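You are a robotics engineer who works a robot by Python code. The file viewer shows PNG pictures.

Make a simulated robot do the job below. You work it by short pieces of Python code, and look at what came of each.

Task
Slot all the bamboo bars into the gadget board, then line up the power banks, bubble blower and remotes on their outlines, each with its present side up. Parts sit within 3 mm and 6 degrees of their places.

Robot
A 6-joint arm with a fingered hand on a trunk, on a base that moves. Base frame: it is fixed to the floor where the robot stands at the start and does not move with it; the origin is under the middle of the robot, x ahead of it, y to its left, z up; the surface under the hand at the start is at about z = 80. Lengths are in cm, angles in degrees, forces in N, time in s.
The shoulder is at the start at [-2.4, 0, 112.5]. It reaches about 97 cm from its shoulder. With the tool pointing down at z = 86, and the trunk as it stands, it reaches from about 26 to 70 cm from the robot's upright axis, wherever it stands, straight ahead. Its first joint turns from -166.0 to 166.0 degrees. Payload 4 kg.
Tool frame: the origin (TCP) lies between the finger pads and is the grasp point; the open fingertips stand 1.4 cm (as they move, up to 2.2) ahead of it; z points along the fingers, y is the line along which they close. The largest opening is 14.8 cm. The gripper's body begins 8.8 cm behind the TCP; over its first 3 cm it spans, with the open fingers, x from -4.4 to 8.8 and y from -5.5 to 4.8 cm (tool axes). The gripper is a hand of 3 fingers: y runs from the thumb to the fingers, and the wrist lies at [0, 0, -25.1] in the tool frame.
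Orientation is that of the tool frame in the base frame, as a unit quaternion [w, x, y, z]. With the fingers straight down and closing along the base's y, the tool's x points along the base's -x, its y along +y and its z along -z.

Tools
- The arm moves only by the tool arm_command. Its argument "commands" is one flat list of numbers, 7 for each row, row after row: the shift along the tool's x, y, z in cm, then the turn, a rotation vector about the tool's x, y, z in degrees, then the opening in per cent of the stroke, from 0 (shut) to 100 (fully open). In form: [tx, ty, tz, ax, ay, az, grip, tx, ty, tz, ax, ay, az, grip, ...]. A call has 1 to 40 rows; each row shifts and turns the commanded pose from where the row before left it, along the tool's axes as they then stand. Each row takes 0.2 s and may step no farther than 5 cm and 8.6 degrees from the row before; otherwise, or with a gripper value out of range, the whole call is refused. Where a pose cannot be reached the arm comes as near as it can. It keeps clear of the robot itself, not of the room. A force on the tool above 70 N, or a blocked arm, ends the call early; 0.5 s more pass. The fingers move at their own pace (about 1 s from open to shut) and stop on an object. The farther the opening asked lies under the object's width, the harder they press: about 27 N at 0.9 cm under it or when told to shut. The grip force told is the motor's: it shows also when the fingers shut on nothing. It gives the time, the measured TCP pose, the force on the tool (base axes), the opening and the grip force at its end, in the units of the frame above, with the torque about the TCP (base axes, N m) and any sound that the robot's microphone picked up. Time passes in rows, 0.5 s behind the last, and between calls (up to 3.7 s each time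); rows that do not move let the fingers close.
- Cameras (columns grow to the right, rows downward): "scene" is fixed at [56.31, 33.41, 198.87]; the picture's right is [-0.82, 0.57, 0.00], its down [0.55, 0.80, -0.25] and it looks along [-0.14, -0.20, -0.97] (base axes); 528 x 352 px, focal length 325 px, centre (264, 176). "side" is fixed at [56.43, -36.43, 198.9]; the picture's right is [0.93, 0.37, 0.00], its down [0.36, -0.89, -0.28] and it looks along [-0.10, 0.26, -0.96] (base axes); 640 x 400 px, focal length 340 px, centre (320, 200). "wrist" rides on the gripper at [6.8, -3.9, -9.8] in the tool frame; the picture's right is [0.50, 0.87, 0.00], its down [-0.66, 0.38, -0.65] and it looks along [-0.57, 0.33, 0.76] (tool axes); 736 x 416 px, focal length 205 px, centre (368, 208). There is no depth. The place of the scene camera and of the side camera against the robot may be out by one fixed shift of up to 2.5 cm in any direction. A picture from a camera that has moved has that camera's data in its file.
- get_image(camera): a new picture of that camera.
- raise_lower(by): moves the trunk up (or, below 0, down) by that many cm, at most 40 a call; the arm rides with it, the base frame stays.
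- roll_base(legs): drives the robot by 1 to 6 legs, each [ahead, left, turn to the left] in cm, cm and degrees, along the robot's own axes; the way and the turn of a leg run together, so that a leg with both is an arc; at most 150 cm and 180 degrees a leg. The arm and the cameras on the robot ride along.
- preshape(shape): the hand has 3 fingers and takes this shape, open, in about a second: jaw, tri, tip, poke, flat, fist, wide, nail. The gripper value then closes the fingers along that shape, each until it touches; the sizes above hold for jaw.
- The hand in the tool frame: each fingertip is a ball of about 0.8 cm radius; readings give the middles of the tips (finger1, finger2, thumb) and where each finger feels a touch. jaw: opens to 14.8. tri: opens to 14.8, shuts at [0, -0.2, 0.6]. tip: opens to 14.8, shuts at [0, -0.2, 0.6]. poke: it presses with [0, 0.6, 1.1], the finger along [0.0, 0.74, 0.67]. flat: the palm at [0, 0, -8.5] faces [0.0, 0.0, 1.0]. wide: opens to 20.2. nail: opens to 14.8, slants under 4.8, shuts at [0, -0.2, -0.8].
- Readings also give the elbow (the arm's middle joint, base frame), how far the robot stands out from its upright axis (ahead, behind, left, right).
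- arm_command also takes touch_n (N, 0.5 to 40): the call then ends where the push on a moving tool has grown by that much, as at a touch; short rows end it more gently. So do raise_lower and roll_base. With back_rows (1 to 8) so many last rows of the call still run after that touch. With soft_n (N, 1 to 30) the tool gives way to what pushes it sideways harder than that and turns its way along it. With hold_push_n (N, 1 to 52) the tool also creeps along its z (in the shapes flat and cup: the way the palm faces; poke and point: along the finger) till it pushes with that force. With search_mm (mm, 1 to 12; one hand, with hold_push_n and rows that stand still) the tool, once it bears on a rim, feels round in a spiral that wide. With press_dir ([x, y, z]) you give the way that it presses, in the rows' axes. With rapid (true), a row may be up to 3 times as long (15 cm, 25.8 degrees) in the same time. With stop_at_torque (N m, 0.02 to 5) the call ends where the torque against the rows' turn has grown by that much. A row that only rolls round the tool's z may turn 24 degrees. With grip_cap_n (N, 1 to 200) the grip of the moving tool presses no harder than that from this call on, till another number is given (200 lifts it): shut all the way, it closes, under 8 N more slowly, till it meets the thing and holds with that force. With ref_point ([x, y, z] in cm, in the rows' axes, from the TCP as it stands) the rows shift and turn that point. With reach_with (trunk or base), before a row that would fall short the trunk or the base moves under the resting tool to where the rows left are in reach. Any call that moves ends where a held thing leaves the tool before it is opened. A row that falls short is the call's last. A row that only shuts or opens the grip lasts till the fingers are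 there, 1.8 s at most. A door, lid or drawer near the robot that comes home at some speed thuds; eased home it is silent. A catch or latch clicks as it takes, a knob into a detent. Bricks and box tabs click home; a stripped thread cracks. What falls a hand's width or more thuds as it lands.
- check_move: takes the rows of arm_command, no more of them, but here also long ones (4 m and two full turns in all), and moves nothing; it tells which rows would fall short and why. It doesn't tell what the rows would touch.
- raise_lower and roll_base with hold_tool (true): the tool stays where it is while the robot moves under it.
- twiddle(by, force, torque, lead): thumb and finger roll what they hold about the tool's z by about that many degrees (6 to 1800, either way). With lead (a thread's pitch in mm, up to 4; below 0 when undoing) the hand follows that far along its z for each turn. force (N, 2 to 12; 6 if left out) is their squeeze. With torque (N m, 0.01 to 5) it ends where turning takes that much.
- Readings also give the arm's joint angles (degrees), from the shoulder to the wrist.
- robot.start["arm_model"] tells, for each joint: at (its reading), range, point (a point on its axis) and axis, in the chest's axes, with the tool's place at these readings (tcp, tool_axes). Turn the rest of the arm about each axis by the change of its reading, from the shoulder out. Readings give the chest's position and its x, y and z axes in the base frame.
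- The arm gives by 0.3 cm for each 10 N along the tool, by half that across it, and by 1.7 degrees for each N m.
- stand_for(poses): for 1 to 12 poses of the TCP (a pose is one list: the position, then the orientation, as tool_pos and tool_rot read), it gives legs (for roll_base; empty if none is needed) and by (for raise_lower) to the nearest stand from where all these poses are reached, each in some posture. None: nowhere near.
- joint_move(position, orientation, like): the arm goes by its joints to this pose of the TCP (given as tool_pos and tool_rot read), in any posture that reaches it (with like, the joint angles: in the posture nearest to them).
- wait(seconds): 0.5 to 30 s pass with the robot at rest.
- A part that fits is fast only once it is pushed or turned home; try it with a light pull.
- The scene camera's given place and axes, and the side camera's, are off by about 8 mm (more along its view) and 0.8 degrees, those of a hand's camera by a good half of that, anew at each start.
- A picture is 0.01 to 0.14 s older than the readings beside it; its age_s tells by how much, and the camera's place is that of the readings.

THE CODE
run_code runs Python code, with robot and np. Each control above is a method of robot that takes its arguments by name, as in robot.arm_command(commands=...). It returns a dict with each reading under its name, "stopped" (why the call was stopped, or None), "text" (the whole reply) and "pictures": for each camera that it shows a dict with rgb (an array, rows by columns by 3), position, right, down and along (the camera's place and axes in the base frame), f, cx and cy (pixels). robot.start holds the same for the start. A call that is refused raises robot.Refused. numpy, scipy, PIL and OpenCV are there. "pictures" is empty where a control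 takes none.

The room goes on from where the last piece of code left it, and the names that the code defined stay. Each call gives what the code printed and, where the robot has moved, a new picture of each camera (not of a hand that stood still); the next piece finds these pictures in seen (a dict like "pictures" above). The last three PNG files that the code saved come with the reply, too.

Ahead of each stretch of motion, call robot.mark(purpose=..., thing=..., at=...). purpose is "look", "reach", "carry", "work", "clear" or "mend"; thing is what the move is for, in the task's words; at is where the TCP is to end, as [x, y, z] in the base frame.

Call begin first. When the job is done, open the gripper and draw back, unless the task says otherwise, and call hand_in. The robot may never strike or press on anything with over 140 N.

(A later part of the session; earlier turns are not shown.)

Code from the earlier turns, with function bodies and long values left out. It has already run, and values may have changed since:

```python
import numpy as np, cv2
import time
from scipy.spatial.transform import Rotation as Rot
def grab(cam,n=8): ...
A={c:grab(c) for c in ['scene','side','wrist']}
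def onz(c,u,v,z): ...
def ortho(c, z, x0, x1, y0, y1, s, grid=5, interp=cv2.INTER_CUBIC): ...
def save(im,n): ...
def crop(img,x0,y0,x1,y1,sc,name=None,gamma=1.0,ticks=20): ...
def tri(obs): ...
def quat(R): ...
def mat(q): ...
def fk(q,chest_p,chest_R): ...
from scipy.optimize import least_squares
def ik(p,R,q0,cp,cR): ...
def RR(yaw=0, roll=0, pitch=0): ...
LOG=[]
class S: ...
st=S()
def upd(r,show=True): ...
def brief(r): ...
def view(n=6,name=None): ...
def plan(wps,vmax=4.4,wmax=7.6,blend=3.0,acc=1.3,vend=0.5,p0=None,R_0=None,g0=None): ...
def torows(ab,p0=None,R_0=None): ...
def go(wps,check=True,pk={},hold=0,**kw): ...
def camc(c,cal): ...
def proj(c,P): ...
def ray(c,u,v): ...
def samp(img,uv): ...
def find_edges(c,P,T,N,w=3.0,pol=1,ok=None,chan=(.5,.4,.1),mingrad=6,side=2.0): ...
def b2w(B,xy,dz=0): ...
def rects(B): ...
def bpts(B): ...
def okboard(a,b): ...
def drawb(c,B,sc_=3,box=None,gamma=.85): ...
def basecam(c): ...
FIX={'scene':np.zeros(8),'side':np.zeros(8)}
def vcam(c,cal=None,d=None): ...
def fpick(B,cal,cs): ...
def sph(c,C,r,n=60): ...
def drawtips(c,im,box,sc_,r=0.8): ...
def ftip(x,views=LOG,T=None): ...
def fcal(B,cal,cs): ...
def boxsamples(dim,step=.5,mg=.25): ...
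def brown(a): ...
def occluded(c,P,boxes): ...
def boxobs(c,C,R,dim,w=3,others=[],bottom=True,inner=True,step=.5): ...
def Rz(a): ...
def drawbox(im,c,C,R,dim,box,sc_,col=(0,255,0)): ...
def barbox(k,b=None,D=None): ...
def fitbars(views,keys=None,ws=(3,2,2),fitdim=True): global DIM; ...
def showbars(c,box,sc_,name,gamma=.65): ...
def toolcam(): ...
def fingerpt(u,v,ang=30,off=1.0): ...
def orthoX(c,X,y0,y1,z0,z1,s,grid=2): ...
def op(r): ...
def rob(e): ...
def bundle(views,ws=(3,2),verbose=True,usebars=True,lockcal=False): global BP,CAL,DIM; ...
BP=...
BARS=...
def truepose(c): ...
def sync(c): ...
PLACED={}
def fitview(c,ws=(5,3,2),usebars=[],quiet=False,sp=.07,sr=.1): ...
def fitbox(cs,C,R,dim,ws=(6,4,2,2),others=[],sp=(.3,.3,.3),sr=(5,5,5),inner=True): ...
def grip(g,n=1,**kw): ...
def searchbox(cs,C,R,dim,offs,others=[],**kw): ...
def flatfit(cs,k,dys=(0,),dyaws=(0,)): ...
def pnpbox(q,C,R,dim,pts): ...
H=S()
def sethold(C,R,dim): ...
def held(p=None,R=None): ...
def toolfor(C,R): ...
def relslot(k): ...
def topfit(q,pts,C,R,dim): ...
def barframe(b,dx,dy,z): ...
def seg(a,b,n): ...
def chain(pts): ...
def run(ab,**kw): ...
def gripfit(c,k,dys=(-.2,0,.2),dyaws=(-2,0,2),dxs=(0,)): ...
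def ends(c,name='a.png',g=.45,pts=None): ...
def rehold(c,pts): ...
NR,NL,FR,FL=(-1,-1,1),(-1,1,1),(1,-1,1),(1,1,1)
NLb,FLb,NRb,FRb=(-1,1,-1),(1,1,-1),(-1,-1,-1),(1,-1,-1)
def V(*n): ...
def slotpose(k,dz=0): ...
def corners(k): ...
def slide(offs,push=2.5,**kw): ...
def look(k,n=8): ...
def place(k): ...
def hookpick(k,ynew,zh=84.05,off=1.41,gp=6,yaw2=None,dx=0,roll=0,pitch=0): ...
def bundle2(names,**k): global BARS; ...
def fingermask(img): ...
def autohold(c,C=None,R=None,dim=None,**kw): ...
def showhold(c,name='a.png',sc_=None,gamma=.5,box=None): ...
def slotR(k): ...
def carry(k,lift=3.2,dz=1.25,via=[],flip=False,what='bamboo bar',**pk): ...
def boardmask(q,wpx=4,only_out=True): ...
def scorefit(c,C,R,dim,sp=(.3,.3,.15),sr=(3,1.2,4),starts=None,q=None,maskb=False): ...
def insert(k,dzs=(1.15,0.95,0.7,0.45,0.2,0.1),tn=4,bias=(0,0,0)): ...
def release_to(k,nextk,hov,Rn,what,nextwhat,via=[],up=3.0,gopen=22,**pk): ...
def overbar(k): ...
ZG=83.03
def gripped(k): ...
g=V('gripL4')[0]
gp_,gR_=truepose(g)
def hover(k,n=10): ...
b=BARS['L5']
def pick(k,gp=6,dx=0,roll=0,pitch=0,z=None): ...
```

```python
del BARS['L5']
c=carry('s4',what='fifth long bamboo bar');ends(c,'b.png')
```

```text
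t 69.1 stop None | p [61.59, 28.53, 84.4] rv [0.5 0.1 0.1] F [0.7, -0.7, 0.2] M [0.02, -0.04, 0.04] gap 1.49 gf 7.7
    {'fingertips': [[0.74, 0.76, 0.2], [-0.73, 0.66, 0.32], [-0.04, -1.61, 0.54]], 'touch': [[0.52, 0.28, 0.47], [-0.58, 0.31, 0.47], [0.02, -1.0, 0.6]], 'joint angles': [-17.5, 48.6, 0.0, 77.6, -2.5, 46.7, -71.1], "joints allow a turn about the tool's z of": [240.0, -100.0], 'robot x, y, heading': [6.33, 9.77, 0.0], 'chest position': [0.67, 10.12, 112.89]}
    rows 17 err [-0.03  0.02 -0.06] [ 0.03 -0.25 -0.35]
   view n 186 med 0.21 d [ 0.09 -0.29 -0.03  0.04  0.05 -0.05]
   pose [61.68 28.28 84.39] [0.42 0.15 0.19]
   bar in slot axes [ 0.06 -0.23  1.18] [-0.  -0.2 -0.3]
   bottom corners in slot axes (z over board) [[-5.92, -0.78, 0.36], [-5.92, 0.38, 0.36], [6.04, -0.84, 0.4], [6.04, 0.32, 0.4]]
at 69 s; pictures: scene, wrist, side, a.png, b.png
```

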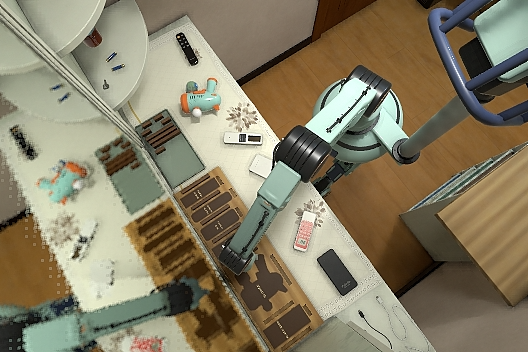

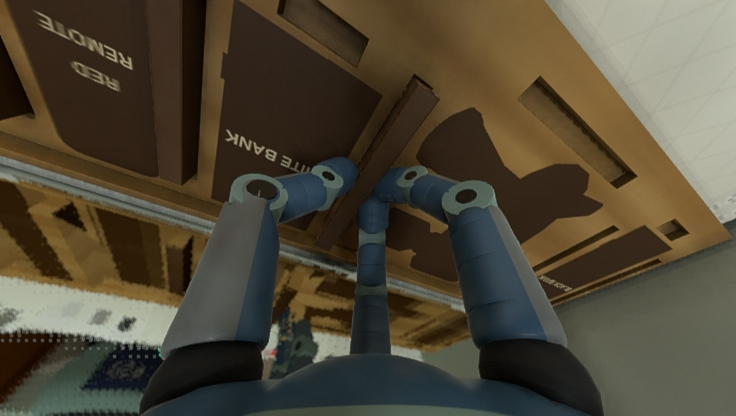

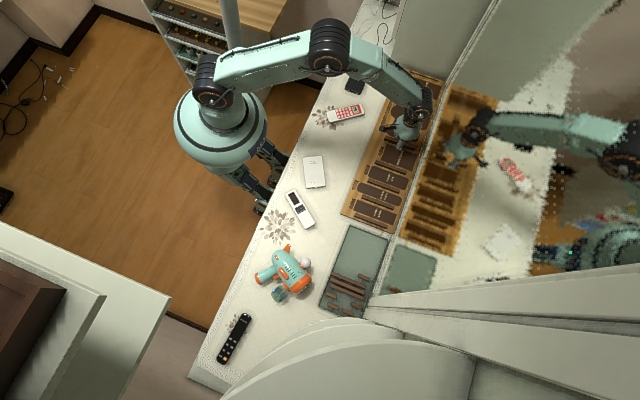

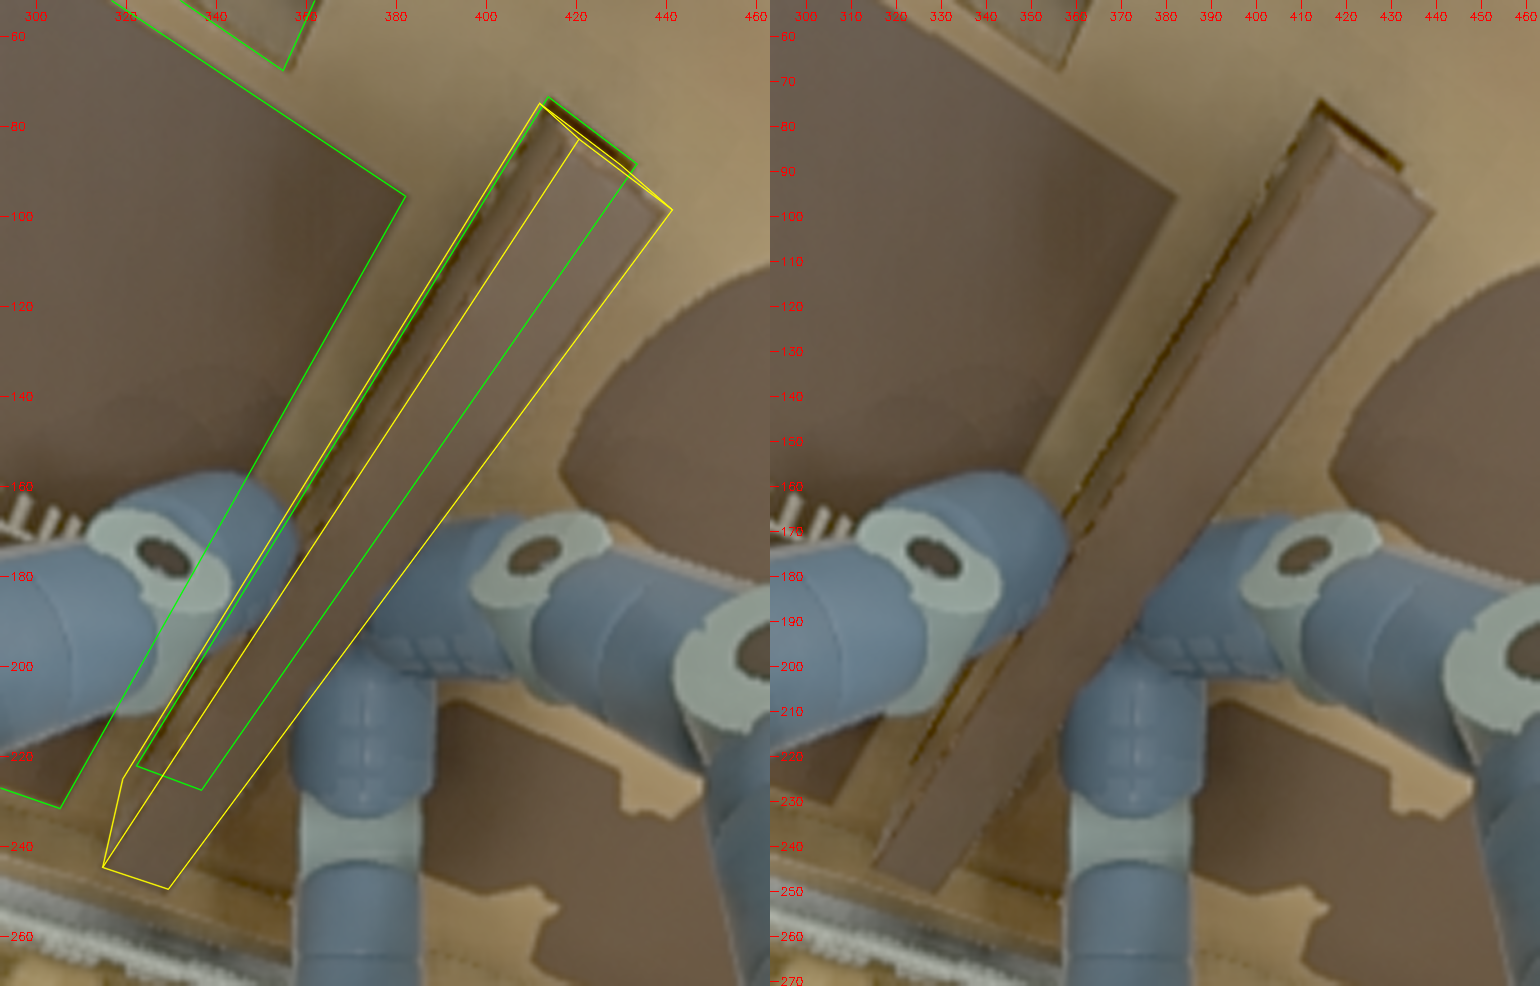

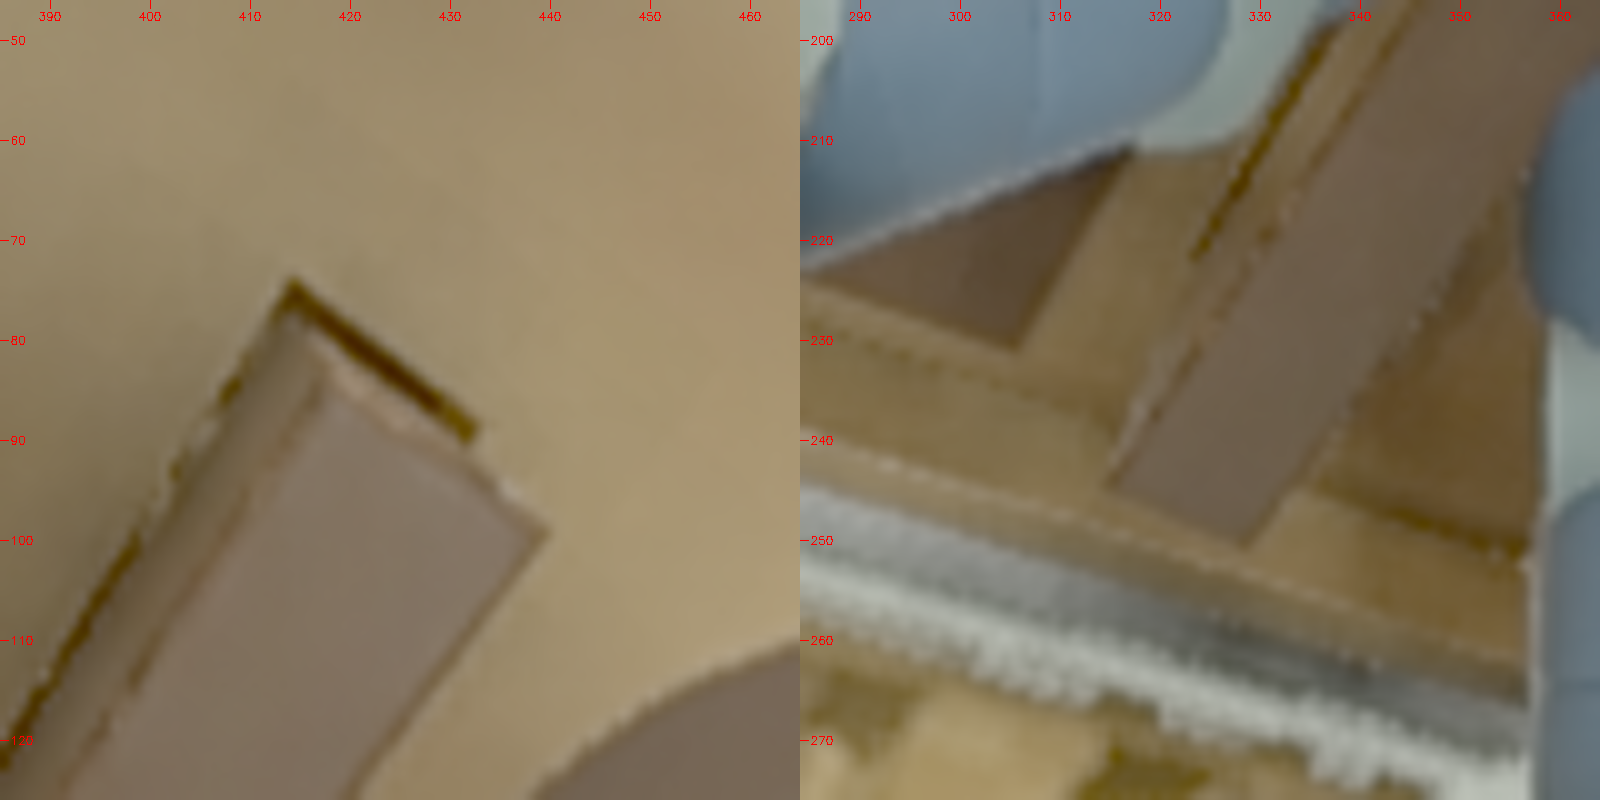

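```python
KEY=['start','afterbase','in1','overL1','overs0','afters0','overs1','overs1b','overL3','overL4','overL5','overs2','overs3','overs4']
for c in V('overL4'): c['bars']=[k for k in BARS]
for c in V('overL5'): c['bars']=[k for k in BARS]
for c in LOG:
    if 'bars' in c: c['bars']=[k for k in c['bars'] if k in BARS]
def replace_all():
    for k in list(PLACED): place(k)
t=time.time();bundle(V(*KEY),ws=(2,2));print(time.time()-t);replace_all()
c=LOG[-1];sync(c)
def rehold(c,pts,sp=(.3,.3,.15),sr=(6,.7,3)):
    C,R,dim=held();q=vcam(c)
    def pose(x): return C+R@x[:3],R@Rot.from_rotvec(x[3:],degrees=True).as_matrix()
    def f(x):
        C2,R2=pose(x);return np.r_[np.concatenate([(proj(q,C2+R2@(np.array(u)*dim/2))-p)/.5 for u,p in pts]),x/np.r_[sp,sr]]
    r=least_squares(f,np.zeros(6));C,R=pose(r.x);sethold(C,R,dim)
    print('   pnp',r.x.round(2),'res',(r.fun[:-6]*.5).round(1),'tips in bar',[(R.T@(st.p+st.R@t-C)).round(2).tolist() for t in c['tips']])
rehold(c,[(NR,(417.7,83)),(NL,(440.2,99)),(NRb,(413.7,76.5)),(FR,(314.3,244.5)),(FL,(328.7,251))])
relslot('s4');corners('s4');showhold(c)
```

```text
n [249, 384, 365, 103, 131, 111, 167, 142, 247, 251, 183, 242, 138, 185, 565, 504] med [0.24, 0.24, 0.21, 0.18, 0.22, 0.17, 0.17, 0.18, 0.34, 0.2, 0.22, 0.2, 0.21, 0.22, 0.21, 0.25]
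CAL [-0.083  0.206  0.59   0.023  0.444  0.043  0.    -0.   ] tool [ 6.36 -3.72 -9.45] bias [0.2  0.03 0.1 ]
ds [[ 0.   -0.02  0.01  0.06 -0.05 -0.04]
 [-0.01  0.02  0.08  0.06 -0.06 -0.05]
 [ 0.01  0.09  0.06  0.03  0.03 -0.05]
 [ 0.   -0.09  0.06 -0.07  0.01 -0.06]
 [ 0.07  0.12  0.03 -0.02  0.05  0.13]
 [-0.04  0.04  0.02  0.02  0.07  0.01]
 [-0.01 -0.07  0.03 -0.01  0.04  0.07]
 [-0.04  0.04 -0.01  0.03  0.07  0.02]
 [-0.03  0.04 -0.08  0.02 -0.05  0.01]
 [-0.05 -0.04 -0.06  0.04  0.02 -0.01]
 [-0.01 -0.03 -0.07  0.05  0.03 -0.01]
 [ 0.05  0.01 -0.05  0.01 -0.01 -0.06]
 [ 0.05 -0.01 -0.   -0.01 -0.01  0.06]
 [ 0.02 -0.09 -0.02  0.01 -0.01  0.01]]
{'z': 81.65, 'yaw': -0.0, 'xb': 69.31, 'wr0': -2.43, 'wr1': 2.01, 'wrx': 54.32, 'kr0': 4.83, 'kr1': 8.67, 'krx': 52.81, 'rr0': 11.44, 'rr1': 16.5, 'rrx': 54.76, 'wb0': 19.51, 'wb1': 26.82, 'wbx': 57.08, 'kb0': 51.96, 'kb1': 58.92, 'kbx': 54.06, 'sx0': 55.43, 'sx1': 67.51, 'sw': 1.32, 's0': -3.87, 's1': 3.42, 's2': 10.03, 's3': 17.83, 's4': 28.25, 's5': 50.26, 's6': 60.29, 'tl': 3.92, 't0x': 53.31, 't0y': -0.21, 't1x': 51.8, 't1y': 6.73, 't2x': 53.78, 't2y': 13.94, 't3x': 56.08, 't3y': 23.06, 't4x': 53.08, 't4y': 55.25, 't5x': 52.92, 't5y': 39.24}
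{'Ll': 11.94, 'Ls': 3.75, 'w': 1.17, 'h': 2.02, 'zt': 82.76}
{'L6': [61.27, -25.61, -0.28], 'L7': [61.73, -27.56, -0.19], 'L8': [62.12, -29.4, -0.26], 'S1': [65.71, -22.89, -1.0], 'S2': [57.75, -32.23, -0.25], 'S3': [66.51, -32.25, -0.53], 'S4': [59.55, -35.15, 0.13], 'S5': [64.74, -35.14, -0.42]}
7.335175275802612
   pose [61.61 28.47 84.39] [0.39 0.09 0.25]
   pnp [-0.05 -0.03  0.06  6.07  0.74  0.56] res [ 0.4 -0.3 -0.2  0.  -0.2  0.3  0.   0.2 -0.  -0.2] tips in bar [[-0.68, 1.26, 0.87], [0.79, 1.15, 0.77], [0.1, -1.13, 0.77]]
   bar in slot axes [ 0.07 -0.18  1.33] [6.  0.5 0.3]
   bottom corners in slot axes (z over board) [[-5.91, -0.68, 0.52], [-5.92, 0.47, 0.64], [6.05, -0.63, 0.43], [6.04, 0.53, 0.55]]
at 69 s; pictures: a.png
```

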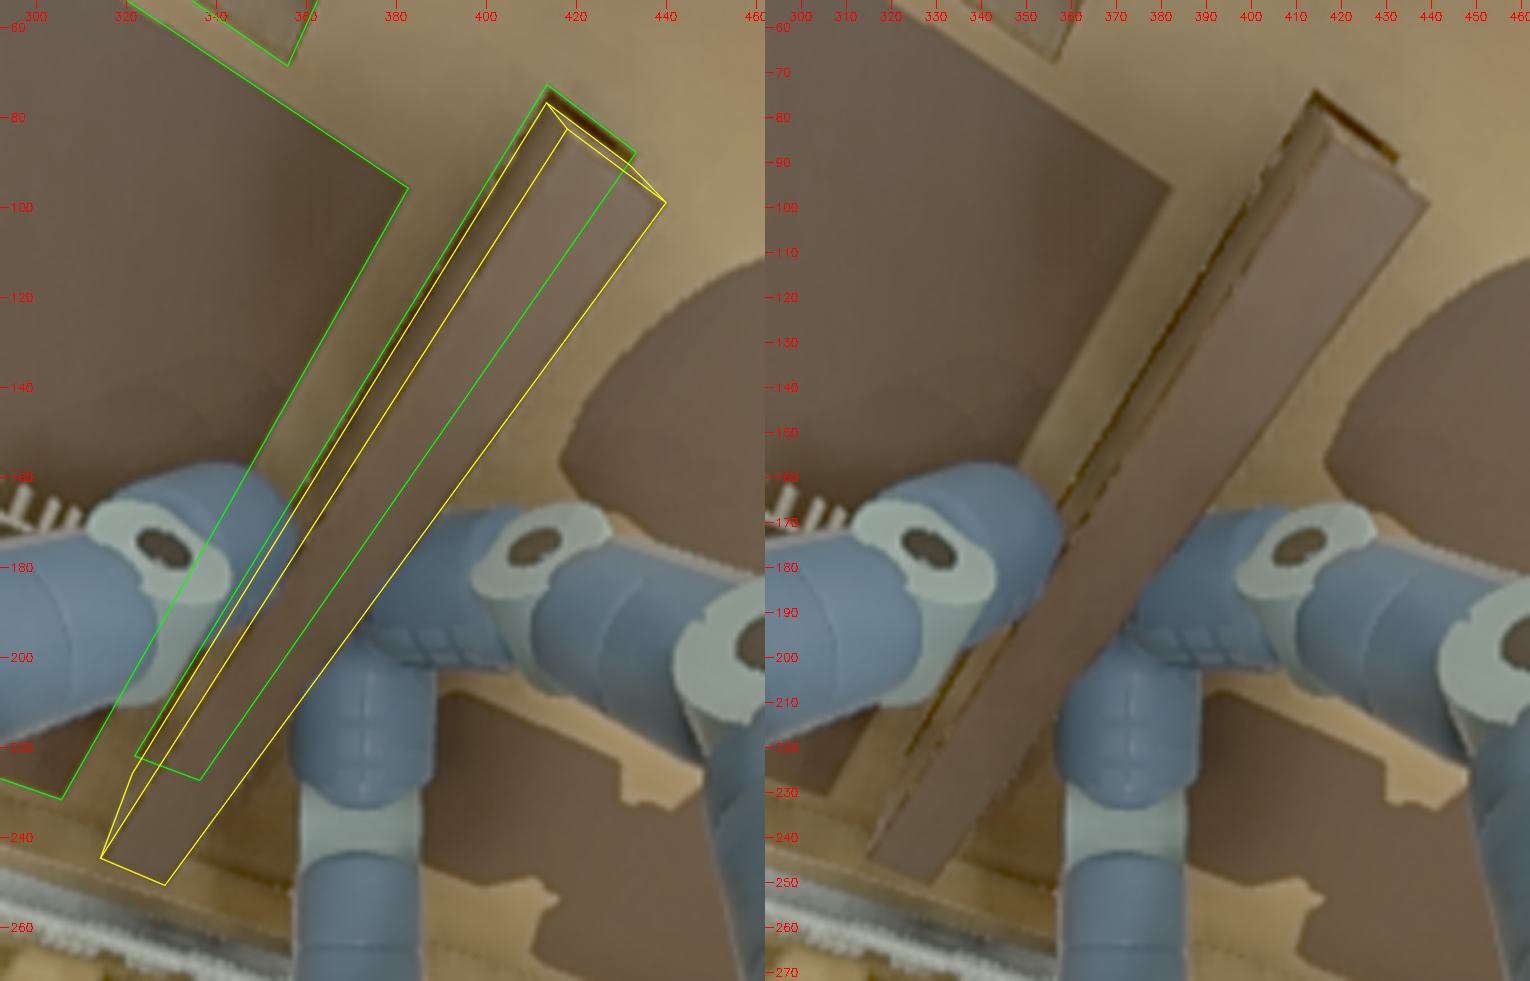

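```python
c=insert('s4',dzs=(1.25,1.05,.9,.65,.4,.25))
```

```text
t 70.8 stop None | p [61.44, 28.82, 83.39] rv [-5.5 -0.1  0.2] F [-0.4, 0.2, -0.7] M [0.0, 0.04, 0.02] gap 1.49 gf 8.0
    {'fingertips': [[0.74, 0.76, 0.2], [-0.73, 0.66, 0.32], [-0.04, -1.61, 0.54]], 'touch': [[0.46, 0.38, 0.47], [-0.59, 0.35, 0.34], [0.02, -1.16, 0.56]], 'joint angles': [-20.0, 50.8, 0.0, 75.4, -10.5, 48.8, -63.2], "joints allow a turn about the tool's z of": [230.0, -110.0], 'robot x, y, heading': [6.33, 9.77, 0.0], 'chest position': [0.67, 10.11, 112.89]}
    rows 6 err [-0.09  0.04  0.13]
   view n 186 med 0.11 d [ 0.04 -0.03 -0.03  0.01 -0.08 -0.06]
   pose [61.51 28.77 83.29] [-5.51 -0.27  0.24]
   bar in slot axes [-0.02 -0.01  0.27] [0.1 0.1 0.2]
   tips z [83.01, 82.91, 82.91]
at 71 s; pictures: scene, wrist, side, a.png
```

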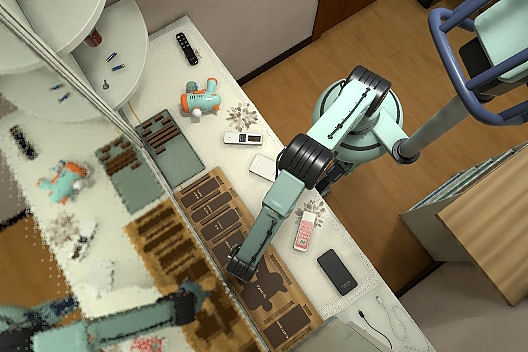

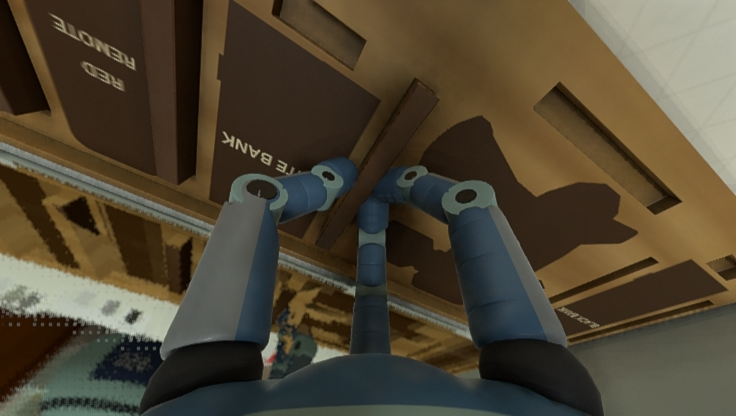

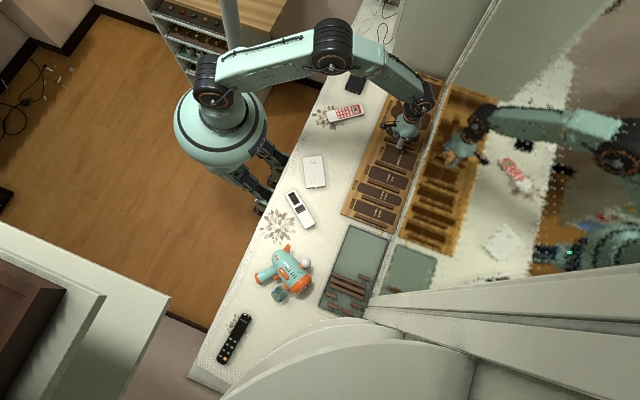

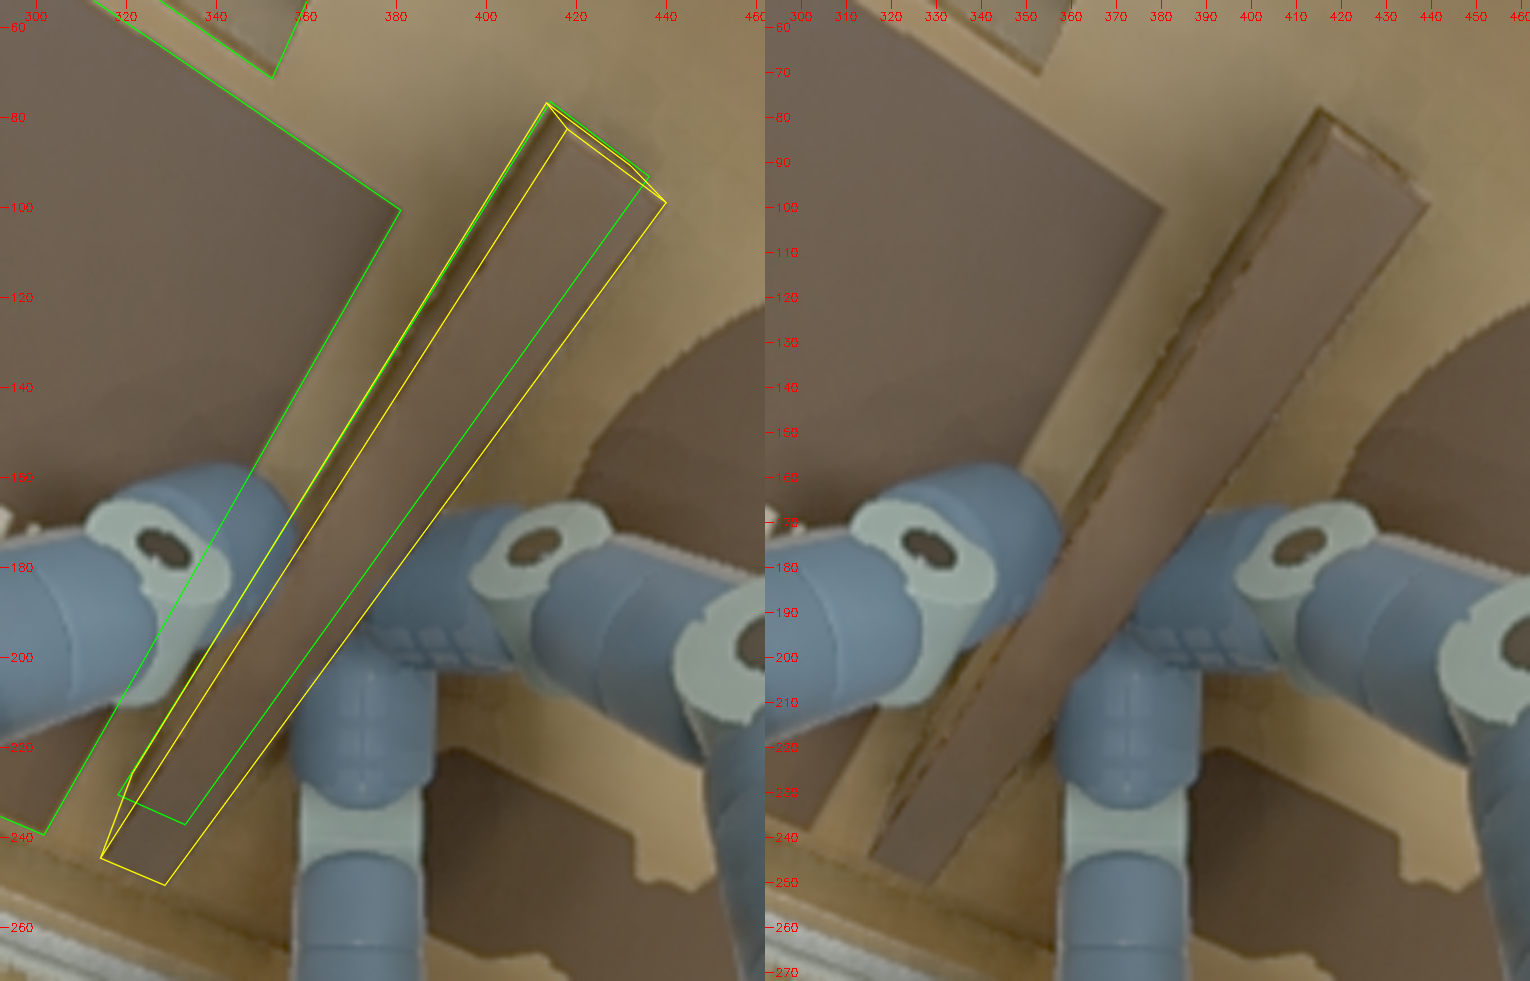

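```python
scc,sdc=camc(A['scene'],FIX['scene']),camc(A['side'],FIX['side'])
print('shelf scene',[onz(scc,u,v,102.3)[:2].round(1).tolist() for u,v in [(113,109),(125,101),(133,90),(138,80),(143,68),(146.5,55),(148,30),(143,10)]])
print('shelf side',[onz(sdc,u,v,102.3)[:2].round(1).tolist() for u,v in [(362,318),(348,317),(335,318.5),(320,322),(305,329),(290,338),(270,353)]])
print('shelf2 side',[onz(sdc,u,v,124)[:2].round(1).tolist() for u,v in [(385,327),(360,324),(340,325),(320,329),(300,337)]])
print('shelf2 scene',[onz(scc,u,v,124)[:2].round(1).tolist() for u,v in [(58,55),(75,46),(90,32),(100,15)]])
S2={k:grab(k,4) for k in FIX}
r=st.r;cp=np.array(r['chest position']);cR=np.array(r['chest axes']).T
tcp,Rt,pts=fk(r['joint angles'],cp,cR);print(np.round(pts,1))
ims=[]
for k,cam,box in(('scene',scc,(205,180,305,300)),('side',sdc,(360,55,460,175))):
    im=crop(S2[k]['rgb'],*box,8,gamma=.7)
    for zz,rr in((-25.1,5),(-18,4),(-11,5)):
        P=np.array([st.p+st.R@[rr*np.cos(a),rr*np.sin(a),zz] for a in np.linspace(0,2*np.pi,40)])
        cv2.polylines(im,[((proj(cam,P)-box[:2])*8).astype(np.int32)],True,(255,255,0),1)
    ims.append(im)
save(np.hstack(ims),'a.png')
c=V('overs4')[0];q=vcam(c);im=drawb(q,BP,7,(530,215,736,345),.55)
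for y,col in((61.6,(255,0,0)),(62.0,(255,255,0)),(62.4,(0,255,255))):
    P=np.array([[46.5,y,80.6],[70,y,80.6]]);cv2.polylines(im,[((proj(q,P)-[530,215])*7).astype(np.int32)],False,col,1)
save(im,'b.png');save(crop(c['rgb'],640,190,736,280,12,gamma=.55,ticks=10),'c.png')
```

```text
shelf scene [[69.8, -34.4], [65.1, -34.8], [61.0, -36.8], [57.8, -39.2], [54.1, -42.3], [50.7, -46.1], [45.3, -54.7], [42.6, -63.1]]
shelf side [[67.3, -35.2], [63.7, -36.4], [60.6, -38.0], [57.3, -40.3], [54.3, -43.4], [51.5, -47.0], [48.1, -52.2]]
shelf2 side [[69.6, -35.3], [64.7, -36.7], [60.9, -38.4], [57.4, -40.7], [54.3, -43.6]]
shelf2 scene [[71.5, -41.9], [66.5, -41.9], [61.1, -43.6], [56.3, -47.0]]
[[  1.4  10.1  95.9]
 [  3.6  10.1 112.5]
 [ 12.7  13.1 118.5]
 [ 35.6  20.9 129.1]
 [ 45.6  24.7 124.3]
 [ 61.4  31.2 108.2]
 [ 61.4  30.5 101.2]]
at 71 s; pictures: a.png, b.png, c.png
```

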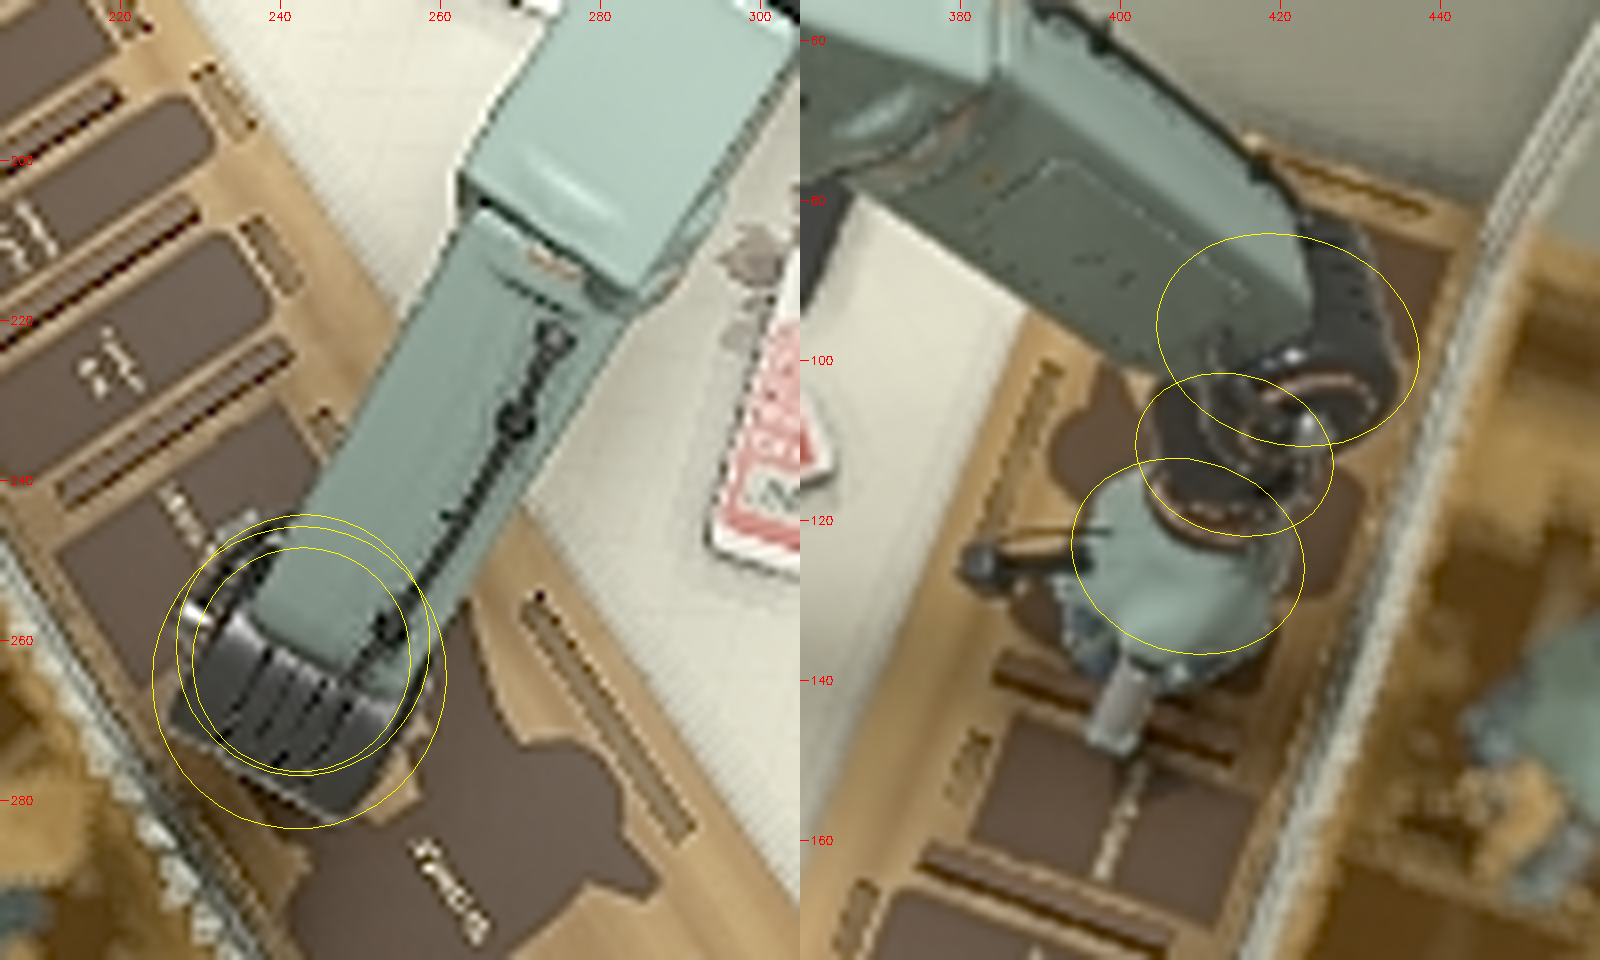

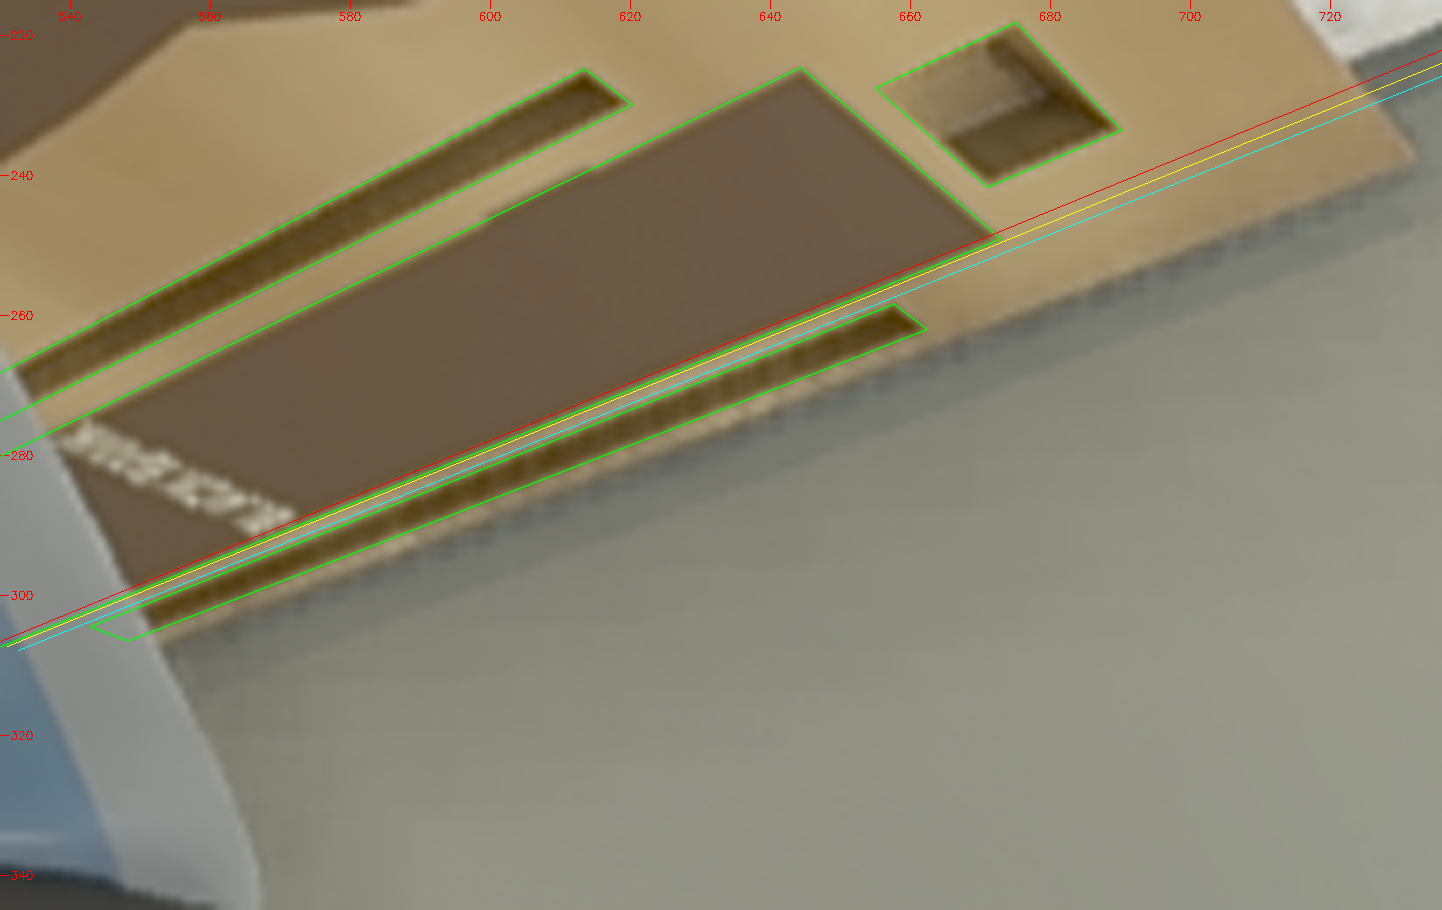

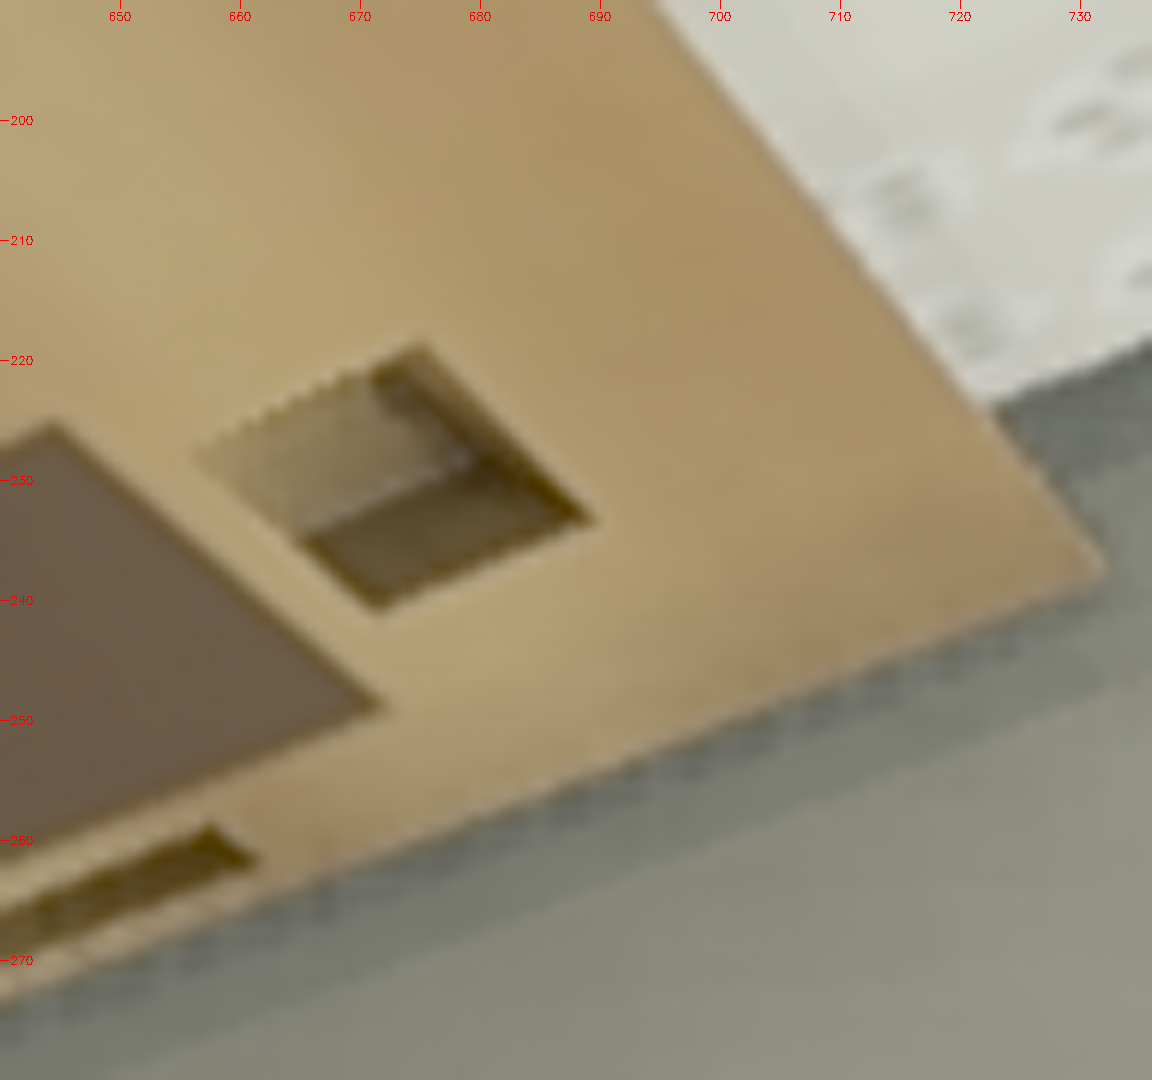

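```python
q=vcam(V('overs4')[0])
print('board corner',onz(q,732.3,237.5,BP['z']).round(2),'edge',onz(q,640,274.3,BP['z']).round(2))
for z in(80.2,80.4,80.6): print(z,onz(q,723,224,z).round(2),onz(q,736,218.3,z).round(2),'scene corner',onz(scc,335,315.8,z).round(2),'side',onz(sdc,389,63,z).round(2))
# table height from the board's near right vertical edge
c=V('gripL3')[0];q=vcam(c);top=onz(q,649,56,BP['z']);d=ray(q,621,53.5);t=((top-q['position'])[:2]@d[:2])/(d[:2]@d[:2]);print('board corner top',top.round(2),'bottom',(q['position']+t*d).round(2))
c=V('overs3')[0];q=vcam(c)
save(crop(c['rgb'],540,270,736,400,7,gamma=.55,ticks=10),'a.png')
c=V('in1')[0];save(crop(c['rgb'],590,240,736,340,9,gamma=.6,ticks=10),'b.png')
c=V('overL5')[0];save(crop(c['rgb'],0,80,330,330,4.5,gamma=.6,ticks=10),'c.png')
```

```text
board corner [50.61 61.53 81.65] edge [57.64 61.86 81.65]
80.2 [49.99 61.99 80.2 ] [49.13 61.93 80.2 ] scene corner [46.26 62.47 80.2 ] side [46.06 62.96 80.2 ]
80.4 [50.06 61.44 80.4 ] [49.22 61.38 80.4 ] scene corner [46.28 62.43 80.4 ] side [46.07 62.8  80.4 ]
80.6 [50.14 60.89 80.6 ] [49.31 60.84 80.6 ] scene corner [46.29 62.38 80.6 ] side [46.09 62.63 80.6 ]
board corner top [50.71 -5.24 81.65] bottom [50.71 -5.25 80.35]
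at 71 s; pictures: a.png, b.png, c.png
```

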